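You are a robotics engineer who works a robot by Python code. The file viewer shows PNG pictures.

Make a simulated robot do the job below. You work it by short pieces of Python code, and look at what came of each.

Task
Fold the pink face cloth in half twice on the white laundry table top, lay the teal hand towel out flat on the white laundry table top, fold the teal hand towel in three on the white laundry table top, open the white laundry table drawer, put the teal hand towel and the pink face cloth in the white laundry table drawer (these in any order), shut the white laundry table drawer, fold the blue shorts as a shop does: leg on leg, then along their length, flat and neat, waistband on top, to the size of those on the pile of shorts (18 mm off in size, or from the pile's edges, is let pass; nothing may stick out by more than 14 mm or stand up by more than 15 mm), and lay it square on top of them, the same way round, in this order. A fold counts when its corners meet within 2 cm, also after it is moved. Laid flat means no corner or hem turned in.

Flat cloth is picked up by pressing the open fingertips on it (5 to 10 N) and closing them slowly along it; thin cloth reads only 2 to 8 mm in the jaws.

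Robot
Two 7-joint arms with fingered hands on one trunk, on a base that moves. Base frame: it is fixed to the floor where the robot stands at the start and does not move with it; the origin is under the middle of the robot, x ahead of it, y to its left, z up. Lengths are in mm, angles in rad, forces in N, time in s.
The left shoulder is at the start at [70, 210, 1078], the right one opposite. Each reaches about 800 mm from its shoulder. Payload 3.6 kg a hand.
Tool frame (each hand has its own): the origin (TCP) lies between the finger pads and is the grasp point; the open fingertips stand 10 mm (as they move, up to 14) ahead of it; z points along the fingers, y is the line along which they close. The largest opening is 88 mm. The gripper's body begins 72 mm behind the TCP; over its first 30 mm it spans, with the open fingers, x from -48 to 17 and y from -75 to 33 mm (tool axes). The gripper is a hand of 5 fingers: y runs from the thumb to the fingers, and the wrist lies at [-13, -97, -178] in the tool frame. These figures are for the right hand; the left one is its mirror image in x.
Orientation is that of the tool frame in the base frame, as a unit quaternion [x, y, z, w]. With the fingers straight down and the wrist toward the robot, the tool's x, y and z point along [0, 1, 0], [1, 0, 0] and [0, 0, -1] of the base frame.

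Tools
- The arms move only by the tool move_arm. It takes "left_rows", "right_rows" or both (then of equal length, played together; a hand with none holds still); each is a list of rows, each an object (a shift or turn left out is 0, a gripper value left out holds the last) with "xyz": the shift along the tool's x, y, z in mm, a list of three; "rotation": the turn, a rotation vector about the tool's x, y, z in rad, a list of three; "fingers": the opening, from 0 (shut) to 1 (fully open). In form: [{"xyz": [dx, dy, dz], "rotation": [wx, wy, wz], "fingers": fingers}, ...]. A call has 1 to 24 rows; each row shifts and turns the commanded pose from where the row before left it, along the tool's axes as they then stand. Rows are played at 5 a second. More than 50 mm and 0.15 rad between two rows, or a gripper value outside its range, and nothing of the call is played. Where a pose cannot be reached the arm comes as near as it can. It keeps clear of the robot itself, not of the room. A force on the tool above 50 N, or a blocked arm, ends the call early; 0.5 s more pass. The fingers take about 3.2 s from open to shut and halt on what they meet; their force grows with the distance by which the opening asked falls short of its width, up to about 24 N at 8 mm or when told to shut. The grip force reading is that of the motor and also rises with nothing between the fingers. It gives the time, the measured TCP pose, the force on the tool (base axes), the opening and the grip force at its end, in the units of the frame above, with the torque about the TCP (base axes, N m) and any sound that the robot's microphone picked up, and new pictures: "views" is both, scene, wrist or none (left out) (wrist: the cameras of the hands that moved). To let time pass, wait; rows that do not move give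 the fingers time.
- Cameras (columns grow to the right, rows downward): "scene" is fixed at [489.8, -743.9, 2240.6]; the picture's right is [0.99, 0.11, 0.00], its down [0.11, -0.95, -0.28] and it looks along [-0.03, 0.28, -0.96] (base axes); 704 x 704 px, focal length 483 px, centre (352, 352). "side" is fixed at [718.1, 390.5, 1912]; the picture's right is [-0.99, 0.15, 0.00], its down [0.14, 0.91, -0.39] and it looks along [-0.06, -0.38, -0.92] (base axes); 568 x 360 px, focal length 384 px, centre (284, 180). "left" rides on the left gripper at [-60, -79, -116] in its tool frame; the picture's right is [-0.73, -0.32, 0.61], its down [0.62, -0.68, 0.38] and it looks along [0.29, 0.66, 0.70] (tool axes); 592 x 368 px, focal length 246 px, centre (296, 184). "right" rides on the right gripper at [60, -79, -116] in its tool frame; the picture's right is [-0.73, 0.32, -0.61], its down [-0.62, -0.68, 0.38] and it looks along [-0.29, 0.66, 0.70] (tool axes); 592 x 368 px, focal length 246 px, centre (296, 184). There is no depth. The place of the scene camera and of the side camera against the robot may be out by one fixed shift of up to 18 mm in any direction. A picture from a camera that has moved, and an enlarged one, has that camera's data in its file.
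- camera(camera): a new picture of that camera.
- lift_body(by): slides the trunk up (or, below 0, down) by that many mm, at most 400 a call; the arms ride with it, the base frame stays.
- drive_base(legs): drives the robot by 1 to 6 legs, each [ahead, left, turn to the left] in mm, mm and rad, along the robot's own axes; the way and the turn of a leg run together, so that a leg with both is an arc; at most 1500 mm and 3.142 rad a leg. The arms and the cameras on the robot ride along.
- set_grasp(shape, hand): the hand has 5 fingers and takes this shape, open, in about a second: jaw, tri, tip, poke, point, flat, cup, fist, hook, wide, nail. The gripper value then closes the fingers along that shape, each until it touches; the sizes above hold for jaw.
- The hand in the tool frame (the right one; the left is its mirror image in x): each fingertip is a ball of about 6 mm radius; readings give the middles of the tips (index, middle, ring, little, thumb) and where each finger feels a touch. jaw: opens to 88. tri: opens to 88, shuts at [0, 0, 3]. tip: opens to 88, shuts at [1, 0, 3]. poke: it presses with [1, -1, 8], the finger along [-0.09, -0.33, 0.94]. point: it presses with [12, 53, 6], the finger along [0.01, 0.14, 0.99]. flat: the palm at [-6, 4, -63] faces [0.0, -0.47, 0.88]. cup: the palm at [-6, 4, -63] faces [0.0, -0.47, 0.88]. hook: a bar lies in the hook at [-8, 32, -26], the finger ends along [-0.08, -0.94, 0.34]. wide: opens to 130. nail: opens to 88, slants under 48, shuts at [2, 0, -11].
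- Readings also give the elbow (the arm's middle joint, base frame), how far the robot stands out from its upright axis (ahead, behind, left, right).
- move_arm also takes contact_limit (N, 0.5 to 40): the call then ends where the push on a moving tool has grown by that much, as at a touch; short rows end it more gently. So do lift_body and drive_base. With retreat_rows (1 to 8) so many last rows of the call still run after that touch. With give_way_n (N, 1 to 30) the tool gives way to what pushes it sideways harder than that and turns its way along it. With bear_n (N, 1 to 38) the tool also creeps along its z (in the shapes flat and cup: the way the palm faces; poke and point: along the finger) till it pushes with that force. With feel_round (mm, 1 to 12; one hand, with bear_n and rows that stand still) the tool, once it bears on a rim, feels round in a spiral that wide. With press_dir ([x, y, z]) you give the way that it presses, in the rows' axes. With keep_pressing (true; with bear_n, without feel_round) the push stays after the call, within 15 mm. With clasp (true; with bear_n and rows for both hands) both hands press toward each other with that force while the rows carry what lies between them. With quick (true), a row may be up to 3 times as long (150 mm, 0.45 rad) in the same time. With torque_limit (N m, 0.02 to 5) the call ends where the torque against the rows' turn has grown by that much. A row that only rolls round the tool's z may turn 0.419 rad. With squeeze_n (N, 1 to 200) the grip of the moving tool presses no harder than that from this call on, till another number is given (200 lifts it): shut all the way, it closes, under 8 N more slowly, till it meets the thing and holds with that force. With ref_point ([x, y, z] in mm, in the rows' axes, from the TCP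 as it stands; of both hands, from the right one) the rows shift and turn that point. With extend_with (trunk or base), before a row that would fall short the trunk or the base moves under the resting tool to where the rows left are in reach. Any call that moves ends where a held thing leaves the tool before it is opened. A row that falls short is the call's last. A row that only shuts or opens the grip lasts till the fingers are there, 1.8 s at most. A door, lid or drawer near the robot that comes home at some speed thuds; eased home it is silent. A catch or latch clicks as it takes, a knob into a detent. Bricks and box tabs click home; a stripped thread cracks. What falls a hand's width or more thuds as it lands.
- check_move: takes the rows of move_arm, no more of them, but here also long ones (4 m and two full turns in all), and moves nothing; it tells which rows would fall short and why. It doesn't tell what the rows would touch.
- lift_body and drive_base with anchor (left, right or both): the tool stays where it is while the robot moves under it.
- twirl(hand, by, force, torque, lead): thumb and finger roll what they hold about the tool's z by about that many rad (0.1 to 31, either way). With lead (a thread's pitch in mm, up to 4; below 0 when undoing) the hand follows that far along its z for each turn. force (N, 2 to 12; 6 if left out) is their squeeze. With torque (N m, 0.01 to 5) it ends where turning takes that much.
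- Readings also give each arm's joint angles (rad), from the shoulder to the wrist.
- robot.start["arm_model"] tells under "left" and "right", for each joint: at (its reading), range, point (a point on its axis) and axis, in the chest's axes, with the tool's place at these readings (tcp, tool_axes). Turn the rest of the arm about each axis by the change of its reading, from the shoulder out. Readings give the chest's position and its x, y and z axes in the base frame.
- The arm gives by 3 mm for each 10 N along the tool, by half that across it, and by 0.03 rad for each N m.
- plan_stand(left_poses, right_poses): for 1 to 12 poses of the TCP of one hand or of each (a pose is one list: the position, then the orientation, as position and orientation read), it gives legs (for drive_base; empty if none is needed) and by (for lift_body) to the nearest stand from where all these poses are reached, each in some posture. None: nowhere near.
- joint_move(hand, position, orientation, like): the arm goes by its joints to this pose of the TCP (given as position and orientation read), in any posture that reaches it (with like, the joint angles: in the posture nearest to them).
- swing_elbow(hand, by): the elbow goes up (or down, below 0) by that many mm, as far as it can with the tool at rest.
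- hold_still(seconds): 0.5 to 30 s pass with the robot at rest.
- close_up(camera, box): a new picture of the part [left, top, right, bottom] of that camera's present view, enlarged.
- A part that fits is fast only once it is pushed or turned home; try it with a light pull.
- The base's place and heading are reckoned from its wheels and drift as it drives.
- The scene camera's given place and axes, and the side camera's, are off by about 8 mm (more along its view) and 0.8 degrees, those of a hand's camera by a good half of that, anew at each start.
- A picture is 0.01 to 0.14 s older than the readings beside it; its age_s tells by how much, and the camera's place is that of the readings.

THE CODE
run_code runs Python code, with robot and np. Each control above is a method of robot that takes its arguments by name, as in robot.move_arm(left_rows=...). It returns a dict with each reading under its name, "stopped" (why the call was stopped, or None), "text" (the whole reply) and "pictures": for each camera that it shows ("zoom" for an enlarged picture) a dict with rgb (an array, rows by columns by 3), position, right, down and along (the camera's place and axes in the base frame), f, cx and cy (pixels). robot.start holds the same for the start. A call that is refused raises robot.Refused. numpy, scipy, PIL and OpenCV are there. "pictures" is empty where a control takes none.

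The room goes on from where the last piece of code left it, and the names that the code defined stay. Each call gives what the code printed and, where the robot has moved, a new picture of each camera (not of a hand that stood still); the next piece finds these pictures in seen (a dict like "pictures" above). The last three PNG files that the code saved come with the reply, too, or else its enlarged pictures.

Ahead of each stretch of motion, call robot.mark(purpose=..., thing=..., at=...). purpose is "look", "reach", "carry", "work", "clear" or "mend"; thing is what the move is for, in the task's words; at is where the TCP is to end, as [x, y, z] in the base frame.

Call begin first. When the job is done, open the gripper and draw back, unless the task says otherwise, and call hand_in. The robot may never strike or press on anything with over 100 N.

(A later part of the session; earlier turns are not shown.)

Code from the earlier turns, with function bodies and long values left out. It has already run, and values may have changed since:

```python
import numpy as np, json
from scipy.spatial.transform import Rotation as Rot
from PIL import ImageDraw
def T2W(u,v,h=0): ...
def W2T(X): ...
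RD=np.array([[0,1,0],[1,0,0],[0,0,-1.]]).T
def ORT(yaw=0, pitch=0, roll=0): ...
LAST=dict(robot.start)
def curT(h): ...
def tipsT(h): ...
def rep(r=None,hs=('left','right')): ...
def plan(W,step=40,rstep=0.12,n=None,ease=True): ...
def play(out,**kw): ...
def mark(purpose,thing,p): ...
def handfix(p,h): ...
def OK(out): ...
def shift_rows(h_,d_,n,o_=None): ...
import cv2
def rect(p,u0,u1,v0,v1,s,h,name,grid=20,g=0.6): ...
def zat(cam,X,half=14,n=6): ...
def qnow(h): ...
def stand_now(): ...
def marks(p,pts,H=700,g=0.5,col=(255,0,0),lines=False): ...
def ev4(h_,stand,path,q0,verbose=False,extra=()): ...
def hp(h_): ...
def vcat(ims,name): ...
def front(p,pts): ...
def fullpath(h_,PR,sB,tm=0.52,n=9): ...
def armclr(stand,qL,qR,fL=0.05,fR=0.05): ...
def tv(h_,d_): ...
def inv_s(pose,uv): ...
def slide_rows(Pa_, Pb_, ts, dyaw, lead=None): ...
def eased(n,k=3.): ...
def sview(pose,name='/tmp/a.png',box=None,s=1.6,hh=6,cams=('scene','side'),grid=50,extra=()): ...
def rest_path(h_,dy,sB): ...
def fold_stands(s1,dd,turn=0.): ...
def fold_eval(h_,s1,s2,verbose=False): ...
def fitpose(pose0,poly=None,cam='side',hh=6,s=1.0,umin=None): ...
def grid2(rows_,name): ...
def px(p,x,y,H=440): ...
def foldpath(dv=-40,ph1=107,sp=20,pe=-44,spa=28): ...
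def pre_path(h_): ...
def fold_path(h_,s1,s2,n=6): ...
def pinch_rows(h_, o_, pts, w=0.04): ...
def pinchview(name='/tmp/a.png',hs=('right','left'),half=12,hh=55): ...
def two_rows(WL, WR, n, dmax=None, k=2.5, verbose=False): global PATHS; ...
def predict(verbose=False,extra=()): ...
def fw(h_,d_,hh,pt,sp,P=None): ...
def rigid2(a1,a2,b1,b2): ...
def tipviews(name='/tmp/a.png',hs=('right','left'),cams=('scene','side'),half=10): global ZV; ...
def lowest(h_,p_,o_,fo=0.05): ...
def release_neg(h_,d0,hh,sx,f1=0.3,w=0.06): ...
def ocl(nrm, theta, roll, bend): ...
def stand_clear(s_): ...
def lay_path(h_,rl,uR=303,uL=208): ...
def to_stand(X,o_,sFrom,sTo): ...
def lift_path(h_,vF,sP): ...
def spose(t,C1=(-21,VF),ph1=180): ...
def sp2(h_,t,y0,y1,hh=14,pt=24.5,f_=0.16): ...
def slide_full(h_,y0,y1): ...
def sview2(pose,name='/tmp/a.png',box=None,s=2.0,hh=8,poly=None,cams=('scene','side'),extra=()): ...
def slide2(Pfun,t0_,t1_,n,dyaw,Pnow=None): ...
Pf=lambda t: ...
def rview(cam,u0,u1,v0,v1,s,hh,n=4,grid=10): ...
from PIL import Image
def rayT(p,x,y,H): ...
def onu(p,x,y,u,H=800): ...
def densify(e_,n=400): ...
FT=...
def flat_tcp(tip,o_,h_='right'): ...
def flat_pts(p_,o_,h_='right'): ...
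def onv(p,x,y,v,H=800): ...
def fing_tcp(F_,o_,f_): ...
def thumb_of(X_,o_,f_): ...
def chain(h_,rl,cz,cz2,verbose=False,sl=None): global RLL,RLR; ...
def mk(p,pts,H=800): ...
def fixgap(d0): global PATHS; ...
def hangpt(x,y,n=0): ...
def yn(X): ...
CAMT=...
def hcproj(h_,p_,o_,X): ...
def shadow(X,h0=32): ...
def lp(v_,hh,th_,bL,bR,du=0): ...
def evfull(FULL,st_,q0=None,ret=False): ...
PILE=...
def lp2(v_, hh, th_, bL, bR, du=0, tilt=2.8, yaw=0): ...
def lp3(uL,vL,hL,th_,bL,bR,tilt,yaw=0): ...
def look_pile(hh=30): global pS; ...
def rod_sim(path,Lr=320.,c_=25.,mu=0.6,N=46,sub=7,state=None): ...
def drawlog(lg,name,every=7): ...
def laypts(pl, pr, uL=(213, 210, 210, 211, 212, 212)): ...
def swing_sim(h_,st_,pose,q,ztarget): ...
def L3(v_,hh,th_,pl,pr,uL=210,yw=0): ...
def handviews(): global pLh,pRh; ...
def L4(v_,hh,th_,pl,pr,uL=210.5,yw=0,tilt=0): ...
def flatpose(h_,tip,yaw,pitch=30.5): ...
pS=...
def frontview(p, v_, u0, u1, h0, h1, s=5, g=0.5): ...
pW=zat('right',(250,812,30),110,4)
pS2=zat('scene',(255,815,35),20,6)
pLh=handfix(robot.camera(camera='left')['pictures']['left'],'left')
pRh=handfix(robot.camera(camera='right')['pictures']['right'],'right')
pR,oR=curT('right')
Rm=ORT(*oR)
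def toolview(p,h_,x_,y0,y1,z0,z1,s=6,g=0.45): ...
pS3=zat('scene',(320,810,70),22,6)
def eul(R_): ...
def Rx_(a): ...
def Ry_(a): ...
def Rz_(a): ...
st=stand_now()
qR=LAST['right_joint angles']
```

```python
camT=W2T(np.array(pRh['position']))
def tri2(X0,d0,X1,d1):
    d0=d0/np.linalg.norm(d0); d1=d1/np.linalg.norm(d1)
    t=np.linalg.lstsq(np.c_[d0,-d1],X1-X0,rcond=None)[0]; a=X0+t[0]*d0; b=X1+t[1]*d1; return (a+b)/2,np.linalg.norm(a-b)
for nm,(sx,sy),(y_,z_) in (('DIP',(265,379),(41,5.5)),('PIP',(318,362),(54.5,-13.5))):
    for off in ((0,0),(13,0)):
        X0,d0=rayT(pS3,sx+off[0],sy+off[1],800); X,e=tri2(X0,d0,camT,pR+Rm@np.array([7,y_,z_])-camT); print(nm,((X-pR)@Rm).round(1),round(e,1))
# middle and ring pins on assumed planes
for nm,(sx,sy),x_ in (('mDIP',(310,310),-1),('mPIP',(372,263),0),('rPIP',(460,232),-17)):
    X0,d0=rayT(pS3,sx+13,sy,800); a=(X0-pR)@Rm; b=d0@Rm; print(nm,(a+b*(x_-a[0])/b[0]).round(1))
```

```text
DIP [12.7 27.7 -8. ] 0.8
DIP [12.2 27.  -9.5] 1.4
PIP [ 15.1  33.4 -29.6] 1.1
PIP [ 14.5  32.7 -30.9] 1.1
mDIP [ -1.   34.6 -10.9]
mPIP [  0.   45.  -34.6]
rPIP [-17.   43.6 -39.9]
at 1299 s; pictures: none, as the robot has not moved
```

```python
oP=(90,28,0)
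W={'right':[((298,786,57),(103,47,3.5),0.0),((282,770,42),(96,37,1.5),0.0),((269,769,24),(91,30,0.3),0.0),((266,775,19),oP,0.0)]}
out=plan(W,step=14,rstep=0.07)
print(len(out['right_rows']),OK(out))
def simrows(h_,rows):
    P_,O_r=curT(h_); R_=ORT(*O_r); res=[]
    for r_ in rows:
        P_=P_+R_@np.array(r_.get('xyz',[0,0,0])); R_=R_@Rot.from_rotvec(r_.get('rotation',[0,0,0])).as_matrix(); res.append((P_.copy(),eul(R_)))
    return res
pp=simrows('right',out['right_rows'])
s_,qs=ev4('right',stand_now(),pp,LAST['right_joint angles'],True)
for P_,o_ in pp:
    R_=ORT(*o_); print((P_+R_@[-9,19,3.7]).round(),(P_+R_@[-9,34.6,-11]).round(),(P_+R_@[0,-20,3]).round(),(P_+R_@[0,-7,3]).round())
```

```text
11 rows: every row is in reach
right fingertips at the last pose, as now bent (base frame): [[607.0, 523.0, 805.0], [620.0, 528.0, 805.0], [633.0, 533.0, 809.0], [646.0, 534.0, 818.0], [625.0, 491.0, 786.0]]
11 True
r [304. 800.  56.] [106.  52.   4.] s 0.48 err 0 body 125 room 45 [ 0.37  0.66 -0.58  1.49  2.38 -0.67 -1.62] el [ 181. -388. -225.]
r [301. 792.  57.] [105.  49.   4.] s 0.51 err 0 body 132 room 54 [ 0.35  0.72 -0.61  1.57  2.35 -0.58 -1.56] el [ 173. -401. -219.]
r [298. 786.  57.] [103.  47.   3.] s 0.55 err 0 body 140 room 61 [ 0.34  0.78 -0.65  1.65  2.31 -0.48 -1.49] el [ 168. -414. -209.]
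r [294. 780.  55.] [101.  44.   3.] s 0.60 err 0 body 146 room 66 [ 0.36  0.84 -0.72  1.72  2.26 -0.38 -1.4 ] el [ 166. -426. -197.]
r [290. 775.  52.] [99. 42.  2.] s 0.66 err 0 body 153 room 68 [ 0.4   0.9  -0.81  1.78  2.2  -0.26 -1.31] el [ 167. -438. -183.]
r [286. 772.  47.] [98. 39.  2.] s 0.68 err 0 body 159 room 69 [ 0.5   0.96 -0.98  1.83  2.13 -0.13 -1.18] el [ 175. -449. -164.]
r [282. 770.  41.] [96. 37.  1.] s 0.64 err 0 body 165 room 70 [ 0.74  1.02 -1.31  1.87  2.09  0.04 -1.04] el [ 197. -458. -131.]
r [277. 769.  35.] [94. 34.  1.] s 0.61 err 0 body 167 room 70 [ 1.01  1.03 -1.66  1.91  2.24  0.2  -1.07] el [ 221. -458. -100.]
r [272. 769.  28.] [92. 32.  1.] s 0.46 err 0 body 165 room 69 [ 1.14  1.   -1.83  1.93  2.41  0.31 -1.18] el [ 237. -454.  -85.]
r [268. 770.  22.] [91. 29.  0.] s 0.32 err 0 body 163 room 68 [ 1.22  0.96 -1.93  1.95  2.54  0.38 -1.25] el [ 249. -448.  -77.]
r [266. 775.  19.] [90. 28.  0.] s 0.26 err 0 body 161 room 67 [ 1.26  0.93 -1.97  1.94  2.6   0.41 -1.28] el [ 258. -441.  -73.]
[308. 817.  69.] [309. 816.  90.] [306. 791.  39.] [304. 798.  49.]
[306. 810.  69.] [307. 809.  90.] [303. 782.  40.] [301. 790.  50.]
[303. 803.  68.] [304. 803.  89.] [300. 774.  40.] [298. 783.  50.]
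[300. 798.  66.] [300. 799.  87.] [296. 768.  39.] [295. 777.  48.]
[296. 793.  61.] [296. 795.  82.] [292. 762.  36.] [291. 772.  45.]
[292. 790.  55.] [293. 793.  77.] [288. 758.  32.] [286. 768.  40.]
[289. 788.  50.] [289. 792.  71.] [283. 756.  27.] [282. 766.  35.]
[284. 788.  43.] [284. 792.  64.] [278. 755.  22.] [277. 765.  29.]
[280. 788.  35.] [280. 793.  56.] [272. 754.  15.] [272. 765.  22.]
[277. 789.  28.] [277. 795.  49.] [268. 754.  10.] [268. 766.  16.]
[275. 794.  25.] [275. 800.  45.] [266. 759.   7.] [266. 770.  13.]
at 1299 s; pictures: scene, side
```

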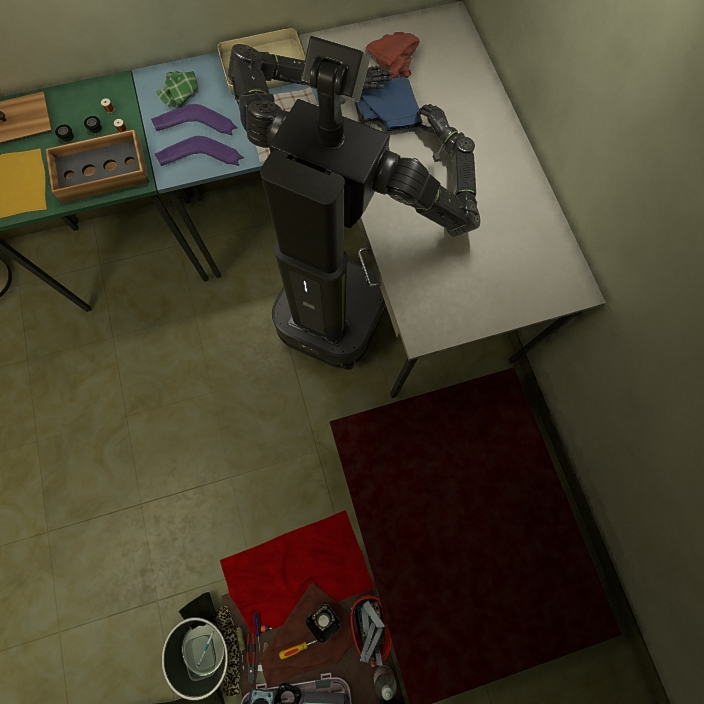

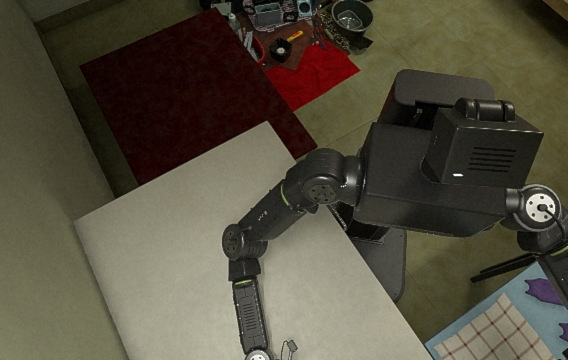

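```python
for W in ({'right':[((297,792,60),(96,46,3),0.04),((284,778,52),(88,35,1.5),0.04),((270,771,30),(88,28,0.3),0.04),((266,775,19.5),oP,0.04)]},
          {'right':[((296,794,63),(96,42,3),0.04),((282,778,58),(90,30,1.5),0.04),((270,770,32),(90,27,0.3),0.04),((266,775,19.5),oP,0.04)]}):
    out=plan(W,step=12,rstep=0.06)
    pp=simrows('right',out['right_rows'])
    s_,qs=ev4('right',stand_now(),pp,LAST['right_joint angles'],True)
    for P_,o_ in pp:
        R_=ORT(*o_); print((P_+R_@[-9,15,3.7]).round(),(P_+R_@[-9,31,-11]).round(),(P_+R_@[0,-15,3]).round())
```

```text
r [304. 803.  57.] [106.  52.   5.] s 0.48 err 0 body 123 room 43 [ 0.37  0.65 -0.57  1.48  2.39 -0.67 -1.63] el [ 182. -384. -228.]
r [303. 801.  58.] [103.  51.   4.] s 0.50 err 0 body 127 room 49 [ 0.35  0.68 -0.58  1.54  2.37 -0.59 -1.6 ] el [ 175. -391. -226.]
r [302. 799.  59.] [101.  50.   4.] s 0.52 err 0 body 131 room 54 [ 0.33  0.71 -0.61  1.61  2.34 -0.49 -1.55] el [ 170. -399. -222.]
r [300. 796.  60.] [99. 48.  3.] s 0.56 err 0 body 136 room 60 [ 0.33  0.75 -0.64  1.67  2.31 -0.4  -1.5 ] el [ 166. -408. -216.]
r [298. 793.  60.] [97. 47.  3.] s 0.59 err 0 body 141 room 64 [ 0.34  0.8  -0.7   1.72  2.27 -0.3  -1.43] el [ 166. -417. -207.]
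r [296. 791.  60.] [95. 45.  3.] s 0.63 err 0 body 148 room 69 [ 0.39  0.85 -0.79  1.77  2.24 -0.19 -1.35] el [ 169. -428. -193.]
r [294. 788.  59.] [93. 43.  3.] s 0.66 err 0 body 155 room 73 [ 0.48  0.92 -0.95  1.82  2.21 -0.05 -1.25] el [ 178. -441. -173.]
r [291. 785.  58.] [91. 41.  2.] s 0.63 err 0 body 161 room 77 [ 0.67  0.99 -1.2   1.87  2.24  0.1  -1.19] el [ 194. -452. -143.]
r [289. 782.  56.] [89. 39.  2.] s 0.51 err 0 body 165 room 80 [ 0.85  1.02 -1.43  1.91  2.36  0.22 -1.22] el [ 209. -457. -119.]
r [286. 779.  53.] [88. 36.  2.] s 0.38 err 0 body 166 room 84 [ 0.96  1.03 -1.57  1.94  2.49  0.29 -1.3 ] el [ 219. -458. -105.]
r [282. 776.  49.] [88. 33.  1.] s 0.26 err 0 body 166 room 86 [ 1.06  1.02 -1.68  1.97  2.6   0.33 -1.37] el [ 227. -457.  -93.]
r [276. 773.  41.] [88. 30.  1.] s 0.20 err 0 body 166 room 85 [ 1.21  1.   -1.86  1.98  2.66  0.39 -1.36] el [ 242. -453.  -75.]
r [271. 771.  31.] [88. 28.  0.] s 0.20 err 0 body 164 room 80 [ 1.29  0.96 -1.98  1.99  2.66  0.44 -1.31] el [ 255. -447.  -65.]
r [267. 773.  24.] [89. 28.  0.] s 0.24 err 0 body 162 room 72 [ 1.28  0.94 -1.99  1.96  2.62  0.43 -1.28] el [ 258. -443.  -69.]
r [266. 775.  19.] [90. 28. -0.] s 0.26 err 0 body 161 room 68 [ 1.27  0.93 -1.98  1.95  2.6   0.41 -1.27] el [ 259. -441.  -72.]
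[309. 818.  66.] [311. 816.  88.] [306. 797.  43.]
[309. 816.  67.] [310. 814.  89.] [305. 794.  44.]
[308. 813.  68.] [309. 812.  90.] [303. 791.  46.]
[306. 810.  68.] [307. 810.  90.] [301. 788.  47.]
[305. 808.  68.] [306. 808.  90.] [299. 785.  47.]
[304. 805.  68.] [304. 806.  89.] [297. 782.  47.]
[302. 802.  66.] [303. 804.  88.] [294. 779.  47.]
[300. 799.  64.] [301. 802.  86.] [291. 776.  46.]
[298. 796.  62.] [298. 800.  83.] [288. 772.  44.]
[295. 793.  59.] [296. 798.  80.] [285. 769.  42.]
[291. 791.  55.] [292. 796.  76.] [281. 766.  39.]
[286. 788.  45.] [286. 794.  66.] [276. 762.  31.]
[280. 786.  35.] [281. 793.  56.] [270. 759.  22.]
[277. 788.  27.] [277. 795.  48.] [267. 761.  14.]
[275. 790.  23.] [275. 797.  44.] [266. 763.  10.]
r [304. 804.  57.] [106.  52.   5.] s 0.48 err 0 body 124 room 44 [ 0.37  0.65 -0.58  1.48  2.38 -0.67 -1.62] el [ 183. -384. -227.]
r [303. 803.  59.] [104.  51.   4.] s 0.51 err 0 body 128 room 52 [ 0.36  0.69 -0.6   1.54  2.35 -0.58 -1.58] el [ 179. -392. -223.]
r [302. 801.  61.] [102.  49.   4.] s 0.54 err 0 body 133 room 60 [ 0.37  0.73 -0.64  1.6   2.32 -0.49 -1.51] el [ 176. -402. -216.]
r [300. 799.  62.] [100.  47.   4.] s 0.58 err 0 body 139 room 66 [ 0.38  0.77 -0.7   1.66  2.28 -0.39 -1.44] el [ 175. -412. -207.]
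r [298. 797.  63.] [98. 45.  3.] s 0.63 err 0 body 145 room 72 [ 0.42  0.83 -0.78  1.72  2.23 -0.29 -1.34] el [ 178. -423. -194.]
r [296. 795.  63.] [96. 43.  3.] s 0.68 err 0 body 151 room 78 [ 0.5   0.89 -0.9   1.77  2.18 -0.18 -1.23] el [ 184. -435. -176.]
r [294. 792.  63.] [95. 40.  3.] s 0.70 err 0 body 159 room 84 [ 0.65  0.96 -1.12  1.82  2.13 -0.05 -1.09] el [ 198. -447. -149.]
r [292. 789.  62.] [93. 37.  2.] s 0.65 err 0 body 165 room 89 [ 0.95  1.01 -1.5   1.86  2.19  0.12 -1.01] el [ 221. -456. -107.]
r [289. 785.  61.] [92. 34.  2.] s 0.50 err 0 body 167 room 95 [ 1.17  1.01 -1.77  1.91  2.36  0.23 -1.08] el [ 237. -456.  -77.]
r [286. 781.  60.] [90. 32.  2.] s 0.36 err 0 body 167 room 99 [ 1.3   1.   -1.92  1.95  2.51  0.3  -1.16] el [ 247. -454.  -59.]
r [282. 778.  58.] [90. 30.  2.] s 0.27 err 0 body 166 room 102 [ 1.37  0.99 -2.    1.97  2.59  0.34 -1.21] el [ 253. -452.  -49.]
r [278. 775.  52.] [90. 29.  1.] s 0.24 err 0 body 166 room 99 [ 1.41  0.97 -2.06  1.98  2.62  0.37 -1.22] el [ 257. -449.  -44.]
r [274. 771.  42.] [90. 27.  1.] s 0.24 err 0 body 164 room 91 [ 1.42  0.95 -2.1   1.99  2.62  0.4  -1.21] el [ 262. -446.  -43.]
r [270. 770.  32.] [90. 27.  0.] s 0.25 err 0 body 163 room 82 [ 1.4   0.94 -2.1   1.98  2.61  0.42 -1.21] el [ 264. -443.  -49.]
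r [267. 773.  24.] [90. 27.  0.] s 0.29 err 0 body 162 room 73 [ 1.36  0.92 -2.08  1.96  2.57  0.43 -1.2 ] el [ 265. -440.  -57.]
r [266. 775.  19.] [90. 28. -0.] s 0.32 err 0 body 161 room 68 [ 1.33  0.91 -2.06  1.95  2.54  0.44 -1.18] el [ 266. -438.  -63.]
[309. 819.  66.] [311. 817.  88.] [306. 797.  43.]
[309. 817.  68.] [310. 816.  89.] [305. 796.  45.]
[308. 816.  69.] [309. 815.  91.] [303. 793.  47.]
[307. 814.  70.] [308. 814.  92.] [301. 791.  49.]
[305. 812.  70.] [306. 813.  92.] [299. 788.  50.]
[304. 809.  70.] [304. 811.  92.] [297. 786.  51.]
[302. 807.  69.] [302. 810.  91.] [295. 782.  51.]
[300. 803.  68.] [300. 807.  90.] [292. 779.  51.]
[297. 800.  66.] [298. 805.  88.] [289. 774.  50.]
[294. 796.  64.] [295. 802.  85.] [285. 770.  49.]
[291. 793.  62.] [291. 800.  83.] [282. 767.  48.]
[287. 790.  56.] [287. 797.  77.] [278. 763.  43.]
[283. 786.  46.] [283. 794.  66.] [274. 759.  33.]
[279. 785.  35.] [279. 793.  56.] [270. 758.  22.]
[276. 788.  27.] [276. 795.  48.] [267. 761.  14.]
[275. 790.  23.] [275. 797.  44.] [266. 763.  10.]
at 1299 s; pictures: none, as the robot has not moved
```

```python
oP=(91,26,0)
W={'right':[((299,797,66),(108,38,3),0.04),((285,779,60),(104,25,1),0.04),((271,771,33),(96,24,0),0.04),((266,775,19.5),oP,0.04)]}
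out=plan(W,step=14,rstep=0.07)
pp=simrows('right',out['right_rows'])
s_,qs=ev4('right',stand_now(),pp,LAST['right_joint angles'],True)
for P_,o_ in pp:
    R_=ORT(*o_); print((P_+R_@[-9,15,3.7]).round(),(P_+R_@[-9,31,-11]).round(),(P_+R_@[0,-15,3]).round())
```

```text
r [305. 804.  58.] [107.  51.   5.] s 0.49 err 0 body 125 room 48 [ 0.4   0.66 -0.6   1.46  2.38 -0.69 -1.61] el [ 188. -386. -223.]
r [304. 803.  61.] [108.  48.   4.] s 0.53 err 0 body 131 room 62 [ 0.43  0.7  -0.65  1.5   2.33 -0.65 -1.52] el [ 192. -396. -212.]
r [303. 802.  64.] [108.  45.   4.] s 0.58 err 0 body 137 room 73 [ 0.48  0.75 -0.72  1.55  2.28 -0.6  -1.43] el [ 197. -407. -200.]
r [301. 799.  65.] [108.  41.   3.] s 0.64 err 0 body 142 room 83 [ 0.53  0.8  -0.79  1.59  2.22 -0.55 -1.33] el [ 201. -417. -186.]
r [299. 797.  66.] [108.  38.   3.] s 0.71 err 0 body 147 room 91 [ 0.59  0.84 -0.87  1.64  2.15 -0.51 -1.22] el [ 206. -425. -173.]
r [297. 794.  66.] [108.  34.   3.] s 0.80 err 0 body 152 room 99 [ 0.66  0.89 -0.97  1.68  2.06 -0.46 -1.08] el [ 212. -434. -157.]
r [293. 789.  65.] [107.  30.   2.] s 0.78 err 0 body 157 room 107 [ 0.76  0.93 -1.1   1.73  1.93 -0.4  -0.89] el [ 218. -442. -138.]
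r [290. 784.  63.] [106.  27.   2.] s 0.73 err 0 body 161 room 113 [ 0.86  0.97 -1.23  1.79  1.75 -0.35 -0.66] el [ 223. -448. -120.]
r [286. 780.  60.] [104.  25.   1.] s 0.68 err 0 body 163 room 114 [ 0.92  0.99 -1.32  1.83  1.56 -0.32 -0.43] el [ 225. -452. -110.]
r [281. 776.  54.] [102.  25.   1.] s 0.64 err 0 body 164 room 109 [ 0.93  1.   -1.36  1.88  1.3  -0.29 -0.16] el [ 223. -453. -109.]
r [275. 772.  42.] [99. 24.  0.] s 0.60 err 0 body 162 room 98 [ 0.81  0.99 -1.27  1.91  0.96 -0.32  0.13] el [ 213. -452. -126.]
r [270. 771.  31.] [95. 24. -0.] s 0.58 err 0 body 158 room 87 [ 0.68  0.96 -1.16  1.94  0.74 -0.37  0.29] el [ 202. -446. -147.]
r [267. 773.  23.] [92. 25. -0.] s 0.57 err 0 body 154 room 77 [ 0.57  0.92 -1.07  1.94  0.59 -0.4   0.39] el [ 192. -439. -165.]
r [266. 775.  19.] [91. 26. -0.] s 0.57 err 0 body 151 room 72 [ 0.52  0.89 -1.02  1.94  0.52 -0.41  0.42] el [ 186. -434. -176.]
[309. 819.  67.] [311. 818.  88.] [306. 798.  44.]
[308. 819.  69.] [309. 819.  91.] [306. 796.  48.]
[307. 817.  71.] [307. 819.  93.] [305. 793.  51.]
[305. 816.  72.] [305. 818.  94.] [304. 791.  53.]
[303. 813.  72.] [303. 817.  93.] [302. 788.  54.]
[301. 810.  71.] [300. 815.  92.] [300. 783.  55.]
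[298. 806.  69.] [296. 812.  89.] [297. 778.  54.]
[294. 801.  66.] [293. 808.  86.] [293. 772.  53.]
[291. 796.  63.] [289. 805.  83.] [289. 768.  51.]
[286. 792.  57.] [285. 801.  77.] [283. 764.  45.]
[281. 789.  45.] [280. 797.  65.] [277. 760.  33.]
[278. 787.  34.] [277. 796.  54.] [271. 759.  22.]
[276. 789.  26.] [275. 797.  46.] [268. 761.  14.]
[275. 790.  23.] [275. 798.  43.] [266. 763.  10.]
at 1299 s; pictures: none, as the robot has not moved
```

```python
for i,r_ in enumerate(out['right_rows']):
    r_.pop('fingers',None)
    if i>=3: r_['fingers']=0.04
mark('reach','blue shorts',(266,775,19.5))
if OK(out):
    r=play(out); rep(r,('right',))
print(tipsT('right').round(1))
pRh=handfix(robot.camera(camera='right')['pictures']['right'],'right'); marks(pRh,PILE,H=736,lines=True).save('/tmp/a.png')
pS2=zat('scene',(255,815,35),22,6); marks(pS2,PILE[:3]+list(tipsT('right')),H=800).save('/tmp/b.png')
```

```text
14 rows: every row is in reach
right fingertips at the last pose, as now bent (base frame): [[607.0, 523.0, 805.0], [619.0, 528.0, 805.0], [632.0, 533.0, 808.0], [646.0, 535.0, 818.0], [626.0, 491.0, 787.0]]
right T [266.  775.6  18.7] o [91.  25.9 -0.1] F [0.6, -0.2, 0.2] w 4.2 g 0.1 q [ 0.49  0.88 -0.99  1.96  0.5  -0.43  0.42]
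t 1302.5 chest z 1138.2
[[261.5 783.9  19.2]
 [274.6 784.8  19.4]
 [288.9 783.2  22.2]
 [302.2 780.5  32. ]
 [266.5 769.1  12.7]]
at 1303 s; pictures: scene, right, side, a.png, b.png
```

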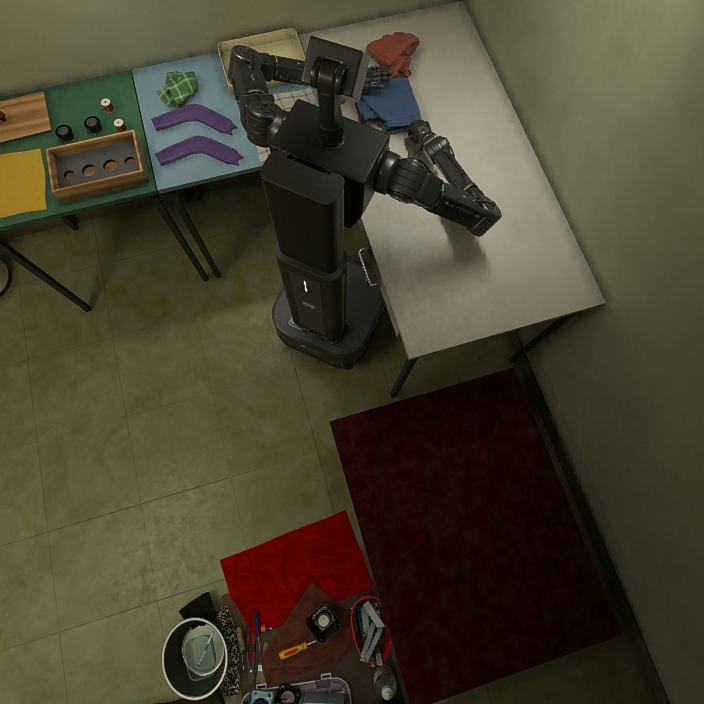

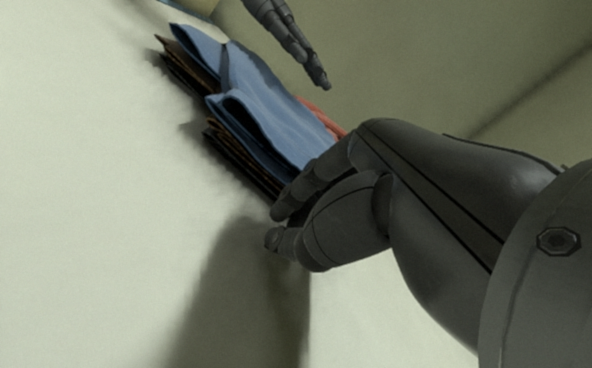

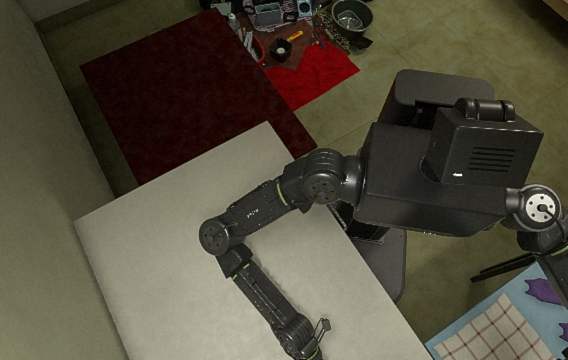

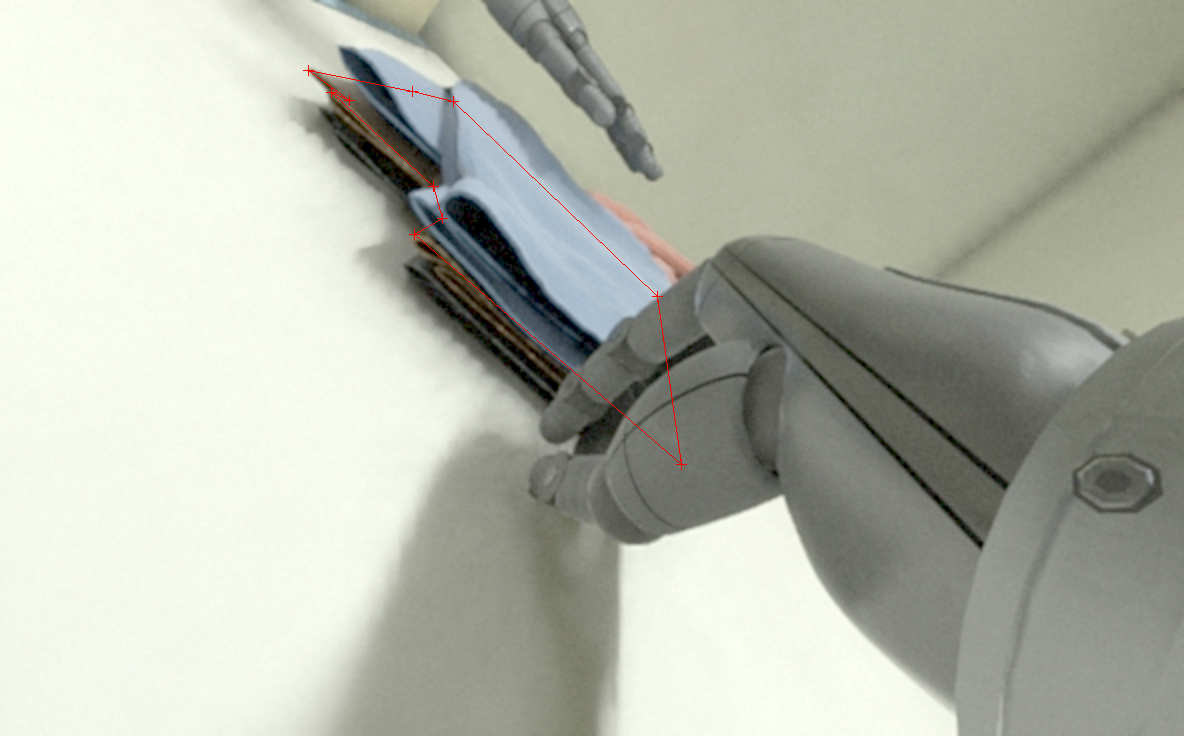

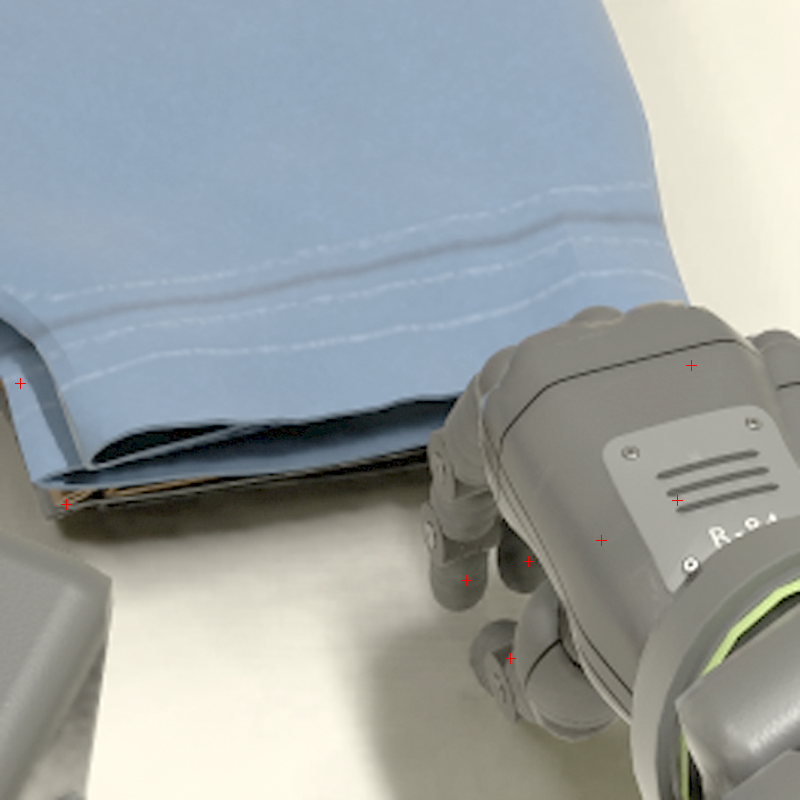

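```python
pS_before=pS
mark('work','blue shorts',(266,798,19))
rows=shift_rows('right',(0,22.5,0.3),9)
out={'right_rows':rows}
if OK(out):
    r=play(out,contact_limit=4); rep(r,('right',)); print(r['text'][:900])
look_pile(40)
pRh=handfix(robot.camera(camera='right')['pictures']['right'],'right'); pLh2=handfix(robot.camera(camera='left')['pictures']['left'],'left')
vcat([marks(pRh,PILE,H=500,lines=True),marks(pLh2,PILE,H=500,lines=True)],'/tmp/c.png')
```

```text
9 rows: every row is in reach
right fingertips at the last pose, as now bent (base frame): [[602.0, 533.0, 800.0], [615.0, 539.0, 800.0], [628.0, 543.0, 803.0], [641.0, 546.0, 813.0], [613.0, 522.0, 794.0]]
right T [266.1 797.6  20. ] o [91.  25.9 -0.1] F [0.1, -0.5, -0.3] w 4.2 g 0.0 q [ 0.56  0.83 -1.03  1.9   0.51 -0.44  0.42]
t 1304.7 chest z 1138.3
time: 1304.7
left_position: [462.1, 663.0, 814.4]
left_orientation: [0.517, 0.822, 0.203, 0.127]
left_force: [-0.8, 1.9, -0.3]
left_ft_torque: [-0.16, -0.06, -0.27]
left_gripper_width: 0.0
left_grasp_force: 0.2
left_shape: flat
left_fingertips: [[-10.1, 81.3, -21.3], [9.0, 89.5, -15.1], [27.7, 78.4, -17.6], [45.4, 64.0, -30.9], [-34.7, 47.7, -39.0]]
left_joint angles: [1.237, 0.789, -1.768, 1.564, -0.031, -0.052, 1.37]
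left_elbow: [73.0, 472.0, 1056.0]
right_position: [609.6, 527.3, 800.0]
right_orientation: [-0.2, 0.954, 0.22, -0.045]
right_force: [0.1, -0.5, -0.3]
right_ft_torque: [0.05, -0.03, -0.01]
right_gripper_width: 4.2
right_grasp_force: 0.0
right_shape: jaw
right_fingertips: [[4.4, 7.7, 3.2], [-8.7, 8.4, 3.3], [-23.0, 8.0, 0.1], [-36.3, 9.7, -10.0], [-0.4, -8.5, 2.5]]
right_joint angles: [0.562, 0.827, -1.035, 1.904, 0.51, -0.442, 0.424]
right_elbow: [829.0, 126.0, 955.0]
right
at 1305 s; pictures: scene, right, side, a.png, b.png, c.png
```

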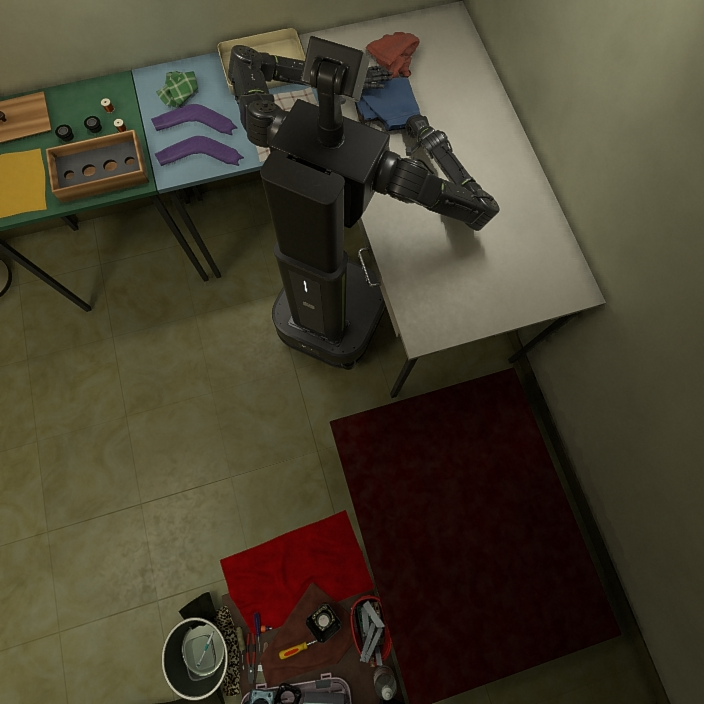

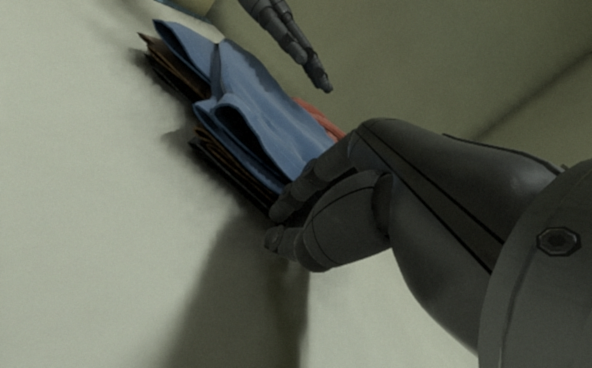

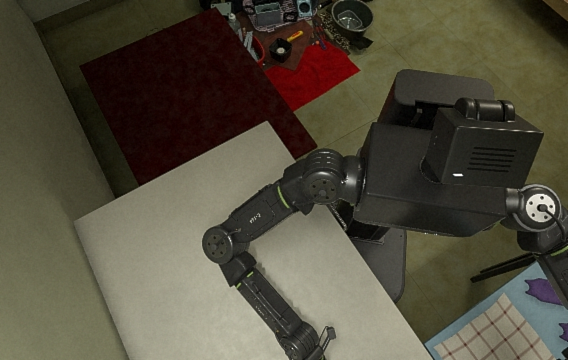

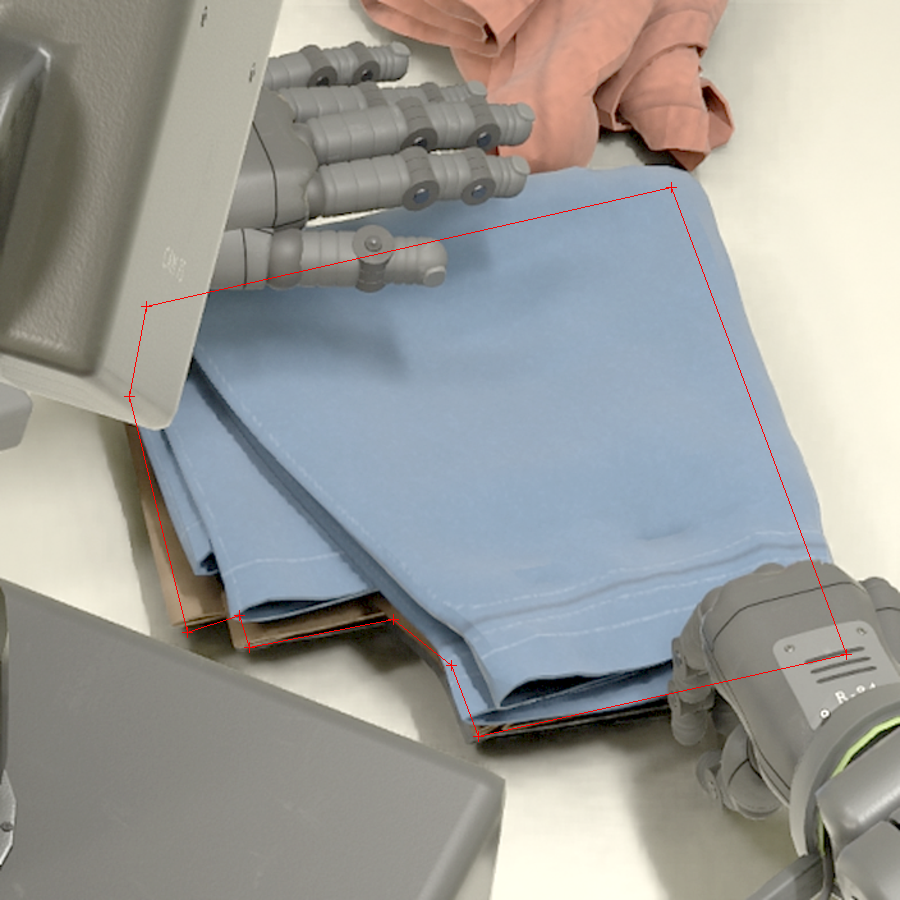

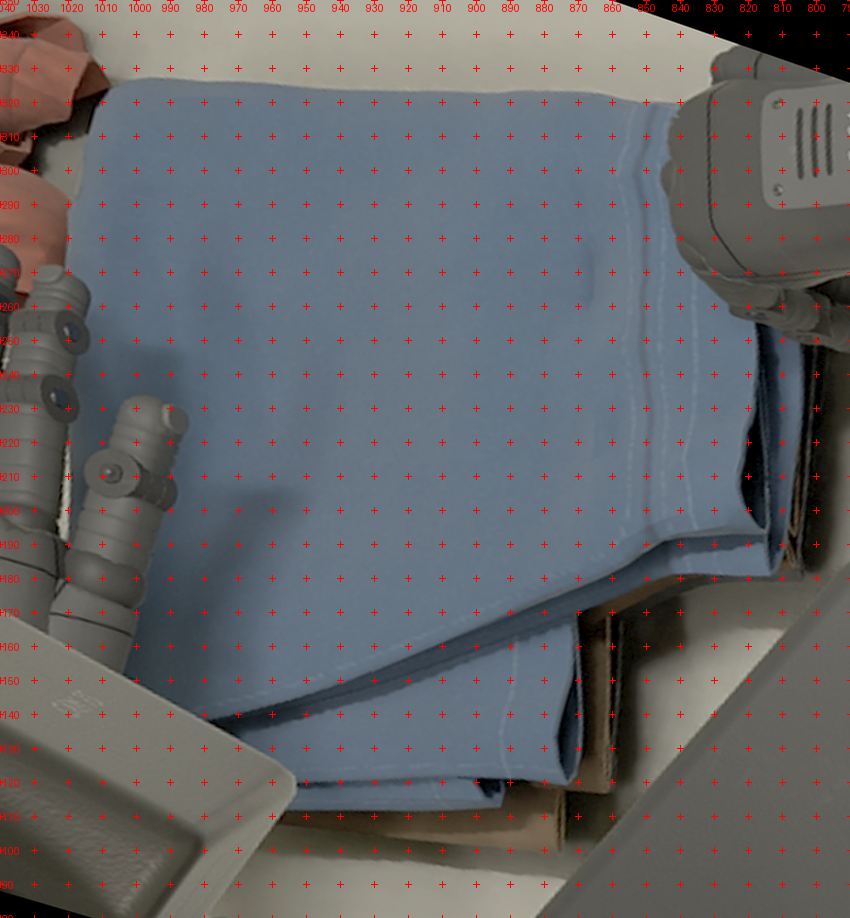

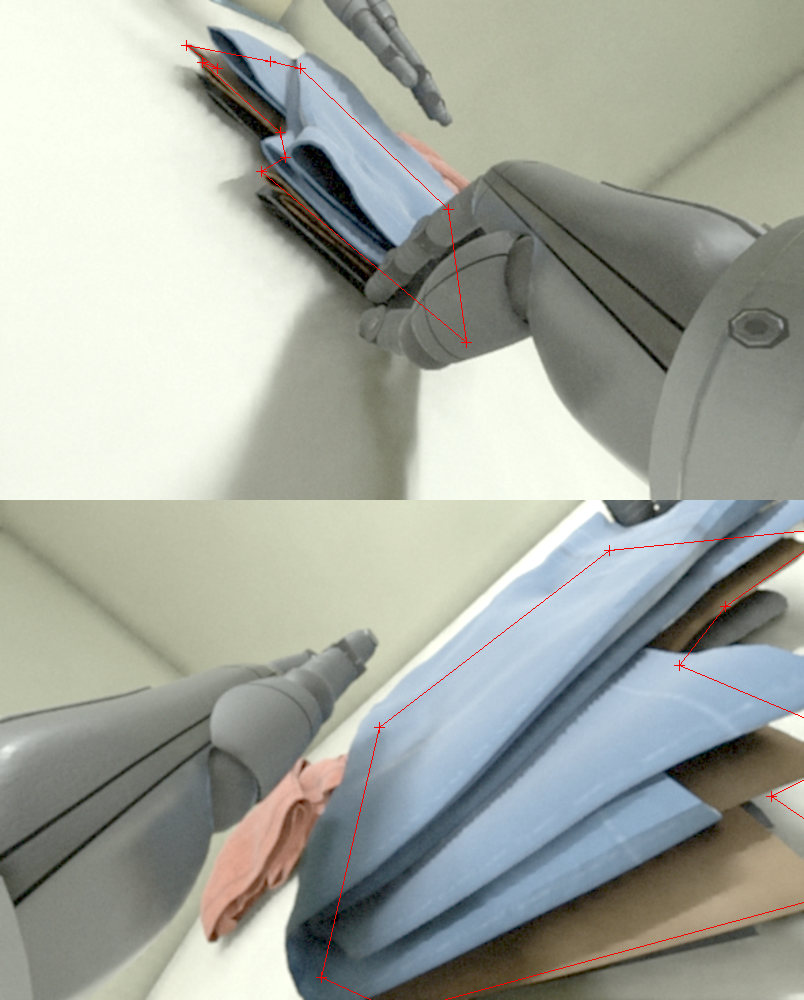

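```python
pW=zat('right',(235,815,30),75,4)
marks(pW,[(190,820,22),(260,820,22),(319.5,818,22)],H=900,g=0.4).save('/tmp/a.png')
pS2=zat('scene',(255,825,35),22,6)
rect(pS2,165,335,780,880,7,35,None,grid=10,g=0.5).rotate(-90,expand=True).save('/tmp/b.png')
frontview(pW,817,160,300,-5,65,7,g=0.4).save('/tmp/c.png')
print(LAST.get('right_touches'),[k for k in LAST if 'right' in k])
```

```text
None ['right_position', 'right_orientation', 'right_force', 'right_ft_torque', 'right_gripper_width', 'right_grasp_force', 'right_shape', 'right_fingertips', 'right_joint angles', 'right_elbow', "right joints allow a turn about the tool's z of", 'right_mean force', 'stopped in row 10 (right hand)', 'stopped in row 6 (right hand)', 'stopped in row 12 (right hand)', 'right_touch', 'stopped in row 4 (right hand)', 'stopped in row 14 (right hand)']
at 1305 s; pictures: a.png, b.png, c.png
```

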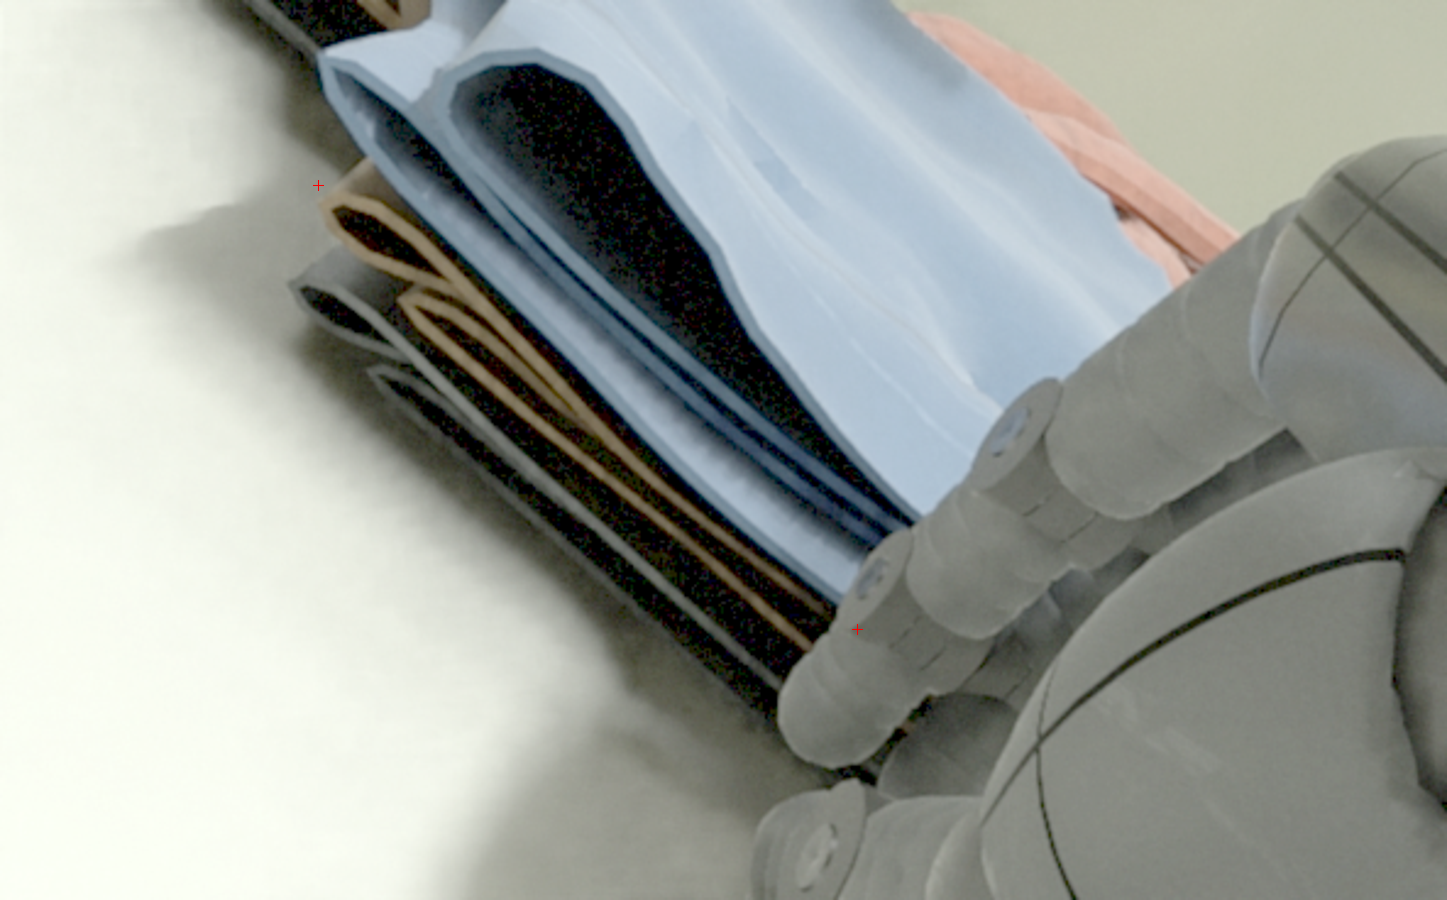

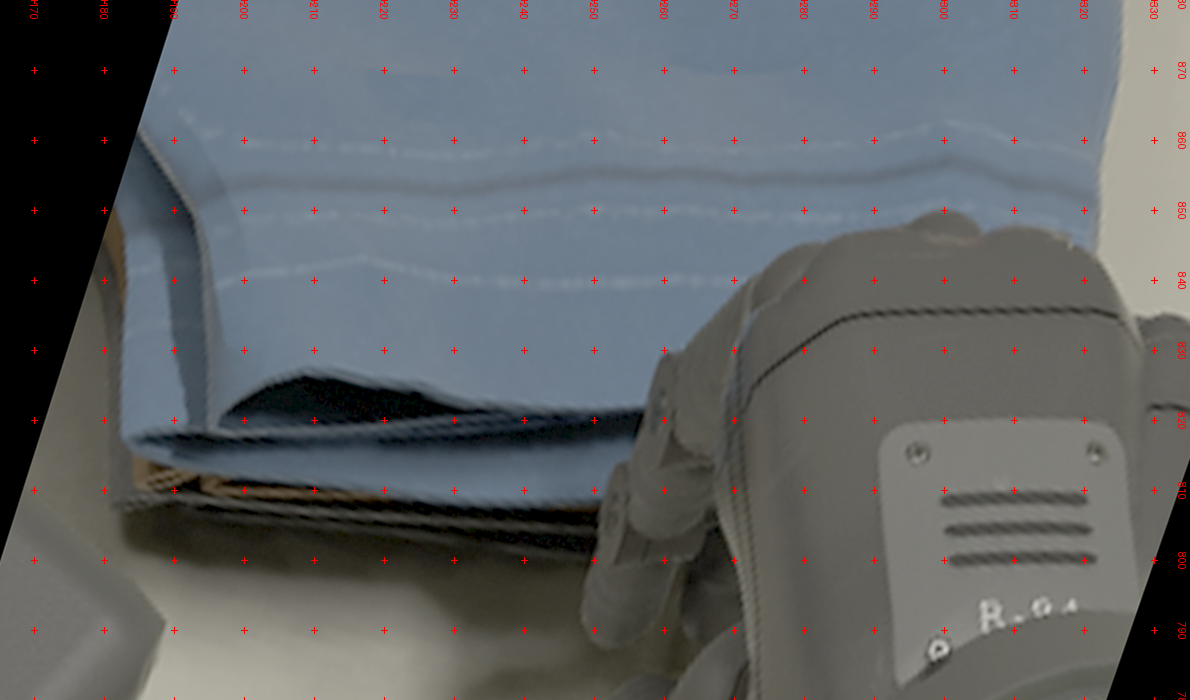

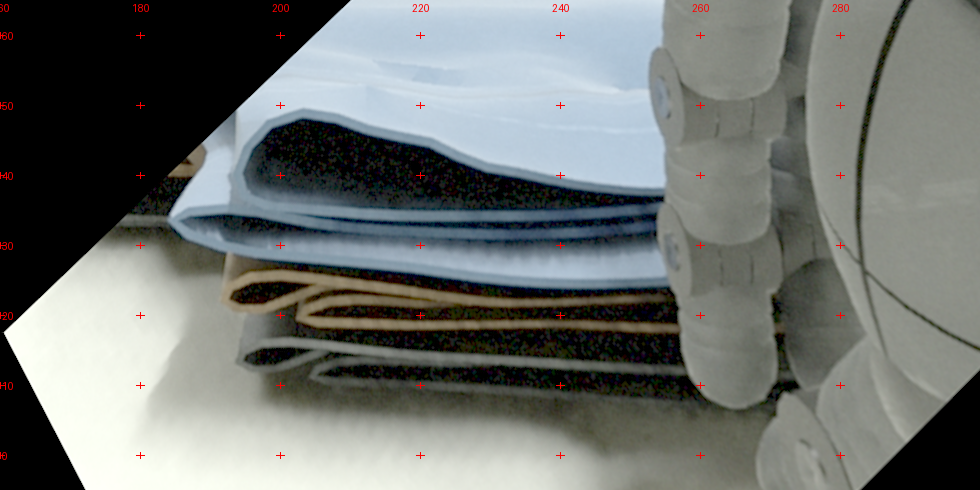

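```python
pL,oL=curT('left')
o2=(3,27,0)
tL=np.array([193,972,-4.0]); print(flat_pts(tL,o2,'left').round())
out=plan({'left':[((189,974,22),(3,27.2,0)),((192.5,972.2,6),o2),(tL,o2)]},step=9)
pp=simrows('left',out['left_rows'])
s_,qs=ev4('left',stand_now(),pp+[((193,981,-20),o2)],LAST['left_joint angles'],True)
print(OK(out))
```

```text
[[ 255.  966.   47.]
 [ 261.  984.   43.]
 [ 252. 1002.   44.]
 [ 231. 1020.   44.]
 [ 218.  936.   53.]
 [ 168.  977.   54.]
 [  73.  906.   63.]
 [  25.  976.  111.]]
l [184. 978.  32.] [ 3. 28.  0.] s 0.79 err 0 body 145 room 81 [ 1.23  0.76 -1.77  1.53 -0.03 -0.05  1.37] el [295. 399. -85.]
l [187. 975.  27.] [ 3. 27.  0.] s 0.80 err 0 body 144 room 76 [ 1.22  0.74 -1.77  1.52 -0.03 -0.05  1.37] el [296. 396. -88.]
l [190. 974.  20.] [ 3. 27.  0.] s 0.81 err 0 body 142 room 70 [ 1.2   0.73 -1.76  1.5  -0.04 -0.05  1.37] el [297. 392. -93.]
l [191. 973.  13.] [ 3. 27.  0.] s 0.82 err 0 body 140 room 63 [ 1.18  0.71 -1.74  1.48 -0.05 -0.05  1.36] el [297. 389. -99.]
l [193. 972.   6.] [ 3. 27.  0.] s 0.84 err 0 body 139 room 56 [ 1.15  0.7  -1.72  1.46 -0.06 -0.04  1.35] el [ 297.  386. -105.]
l [193. 972.  -1.] [ 3. 27.  0.] s 0.74 err 0 body 137 room 50 [ 1.13  0.69 -1.71  1.44 -0.07 -0.03  1.35] el [ 296.  384. -111.]
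l [193. 972.  -4.] [ 3. 27.  0.] s 0.69 err 0 body 137 room 46 [ 1.12  0.69 -1.7   1.43 -0.07 -0.03  1.34] el [ 295.  383. -114.]
l [193 981 -20] [ 3 27  0] s 0.42 err 0 body 133 room 30 [ 1.07  0.66 -1.65  1.34 -0.09  0.03  1.33] el [ 294.  376. -126.]
7 rows: every row is in reach
left fingertips at the last pose, as now bent (base frame): [[535.0, 678.0, 832.0], [536.0, 699.0, 831.0], [519.0, 711.0, 827.0], [494.0, 720.0, 832.0], [512.0, 640.0, 833.0]]
True
at 1305 s; pictures: scene, side
```

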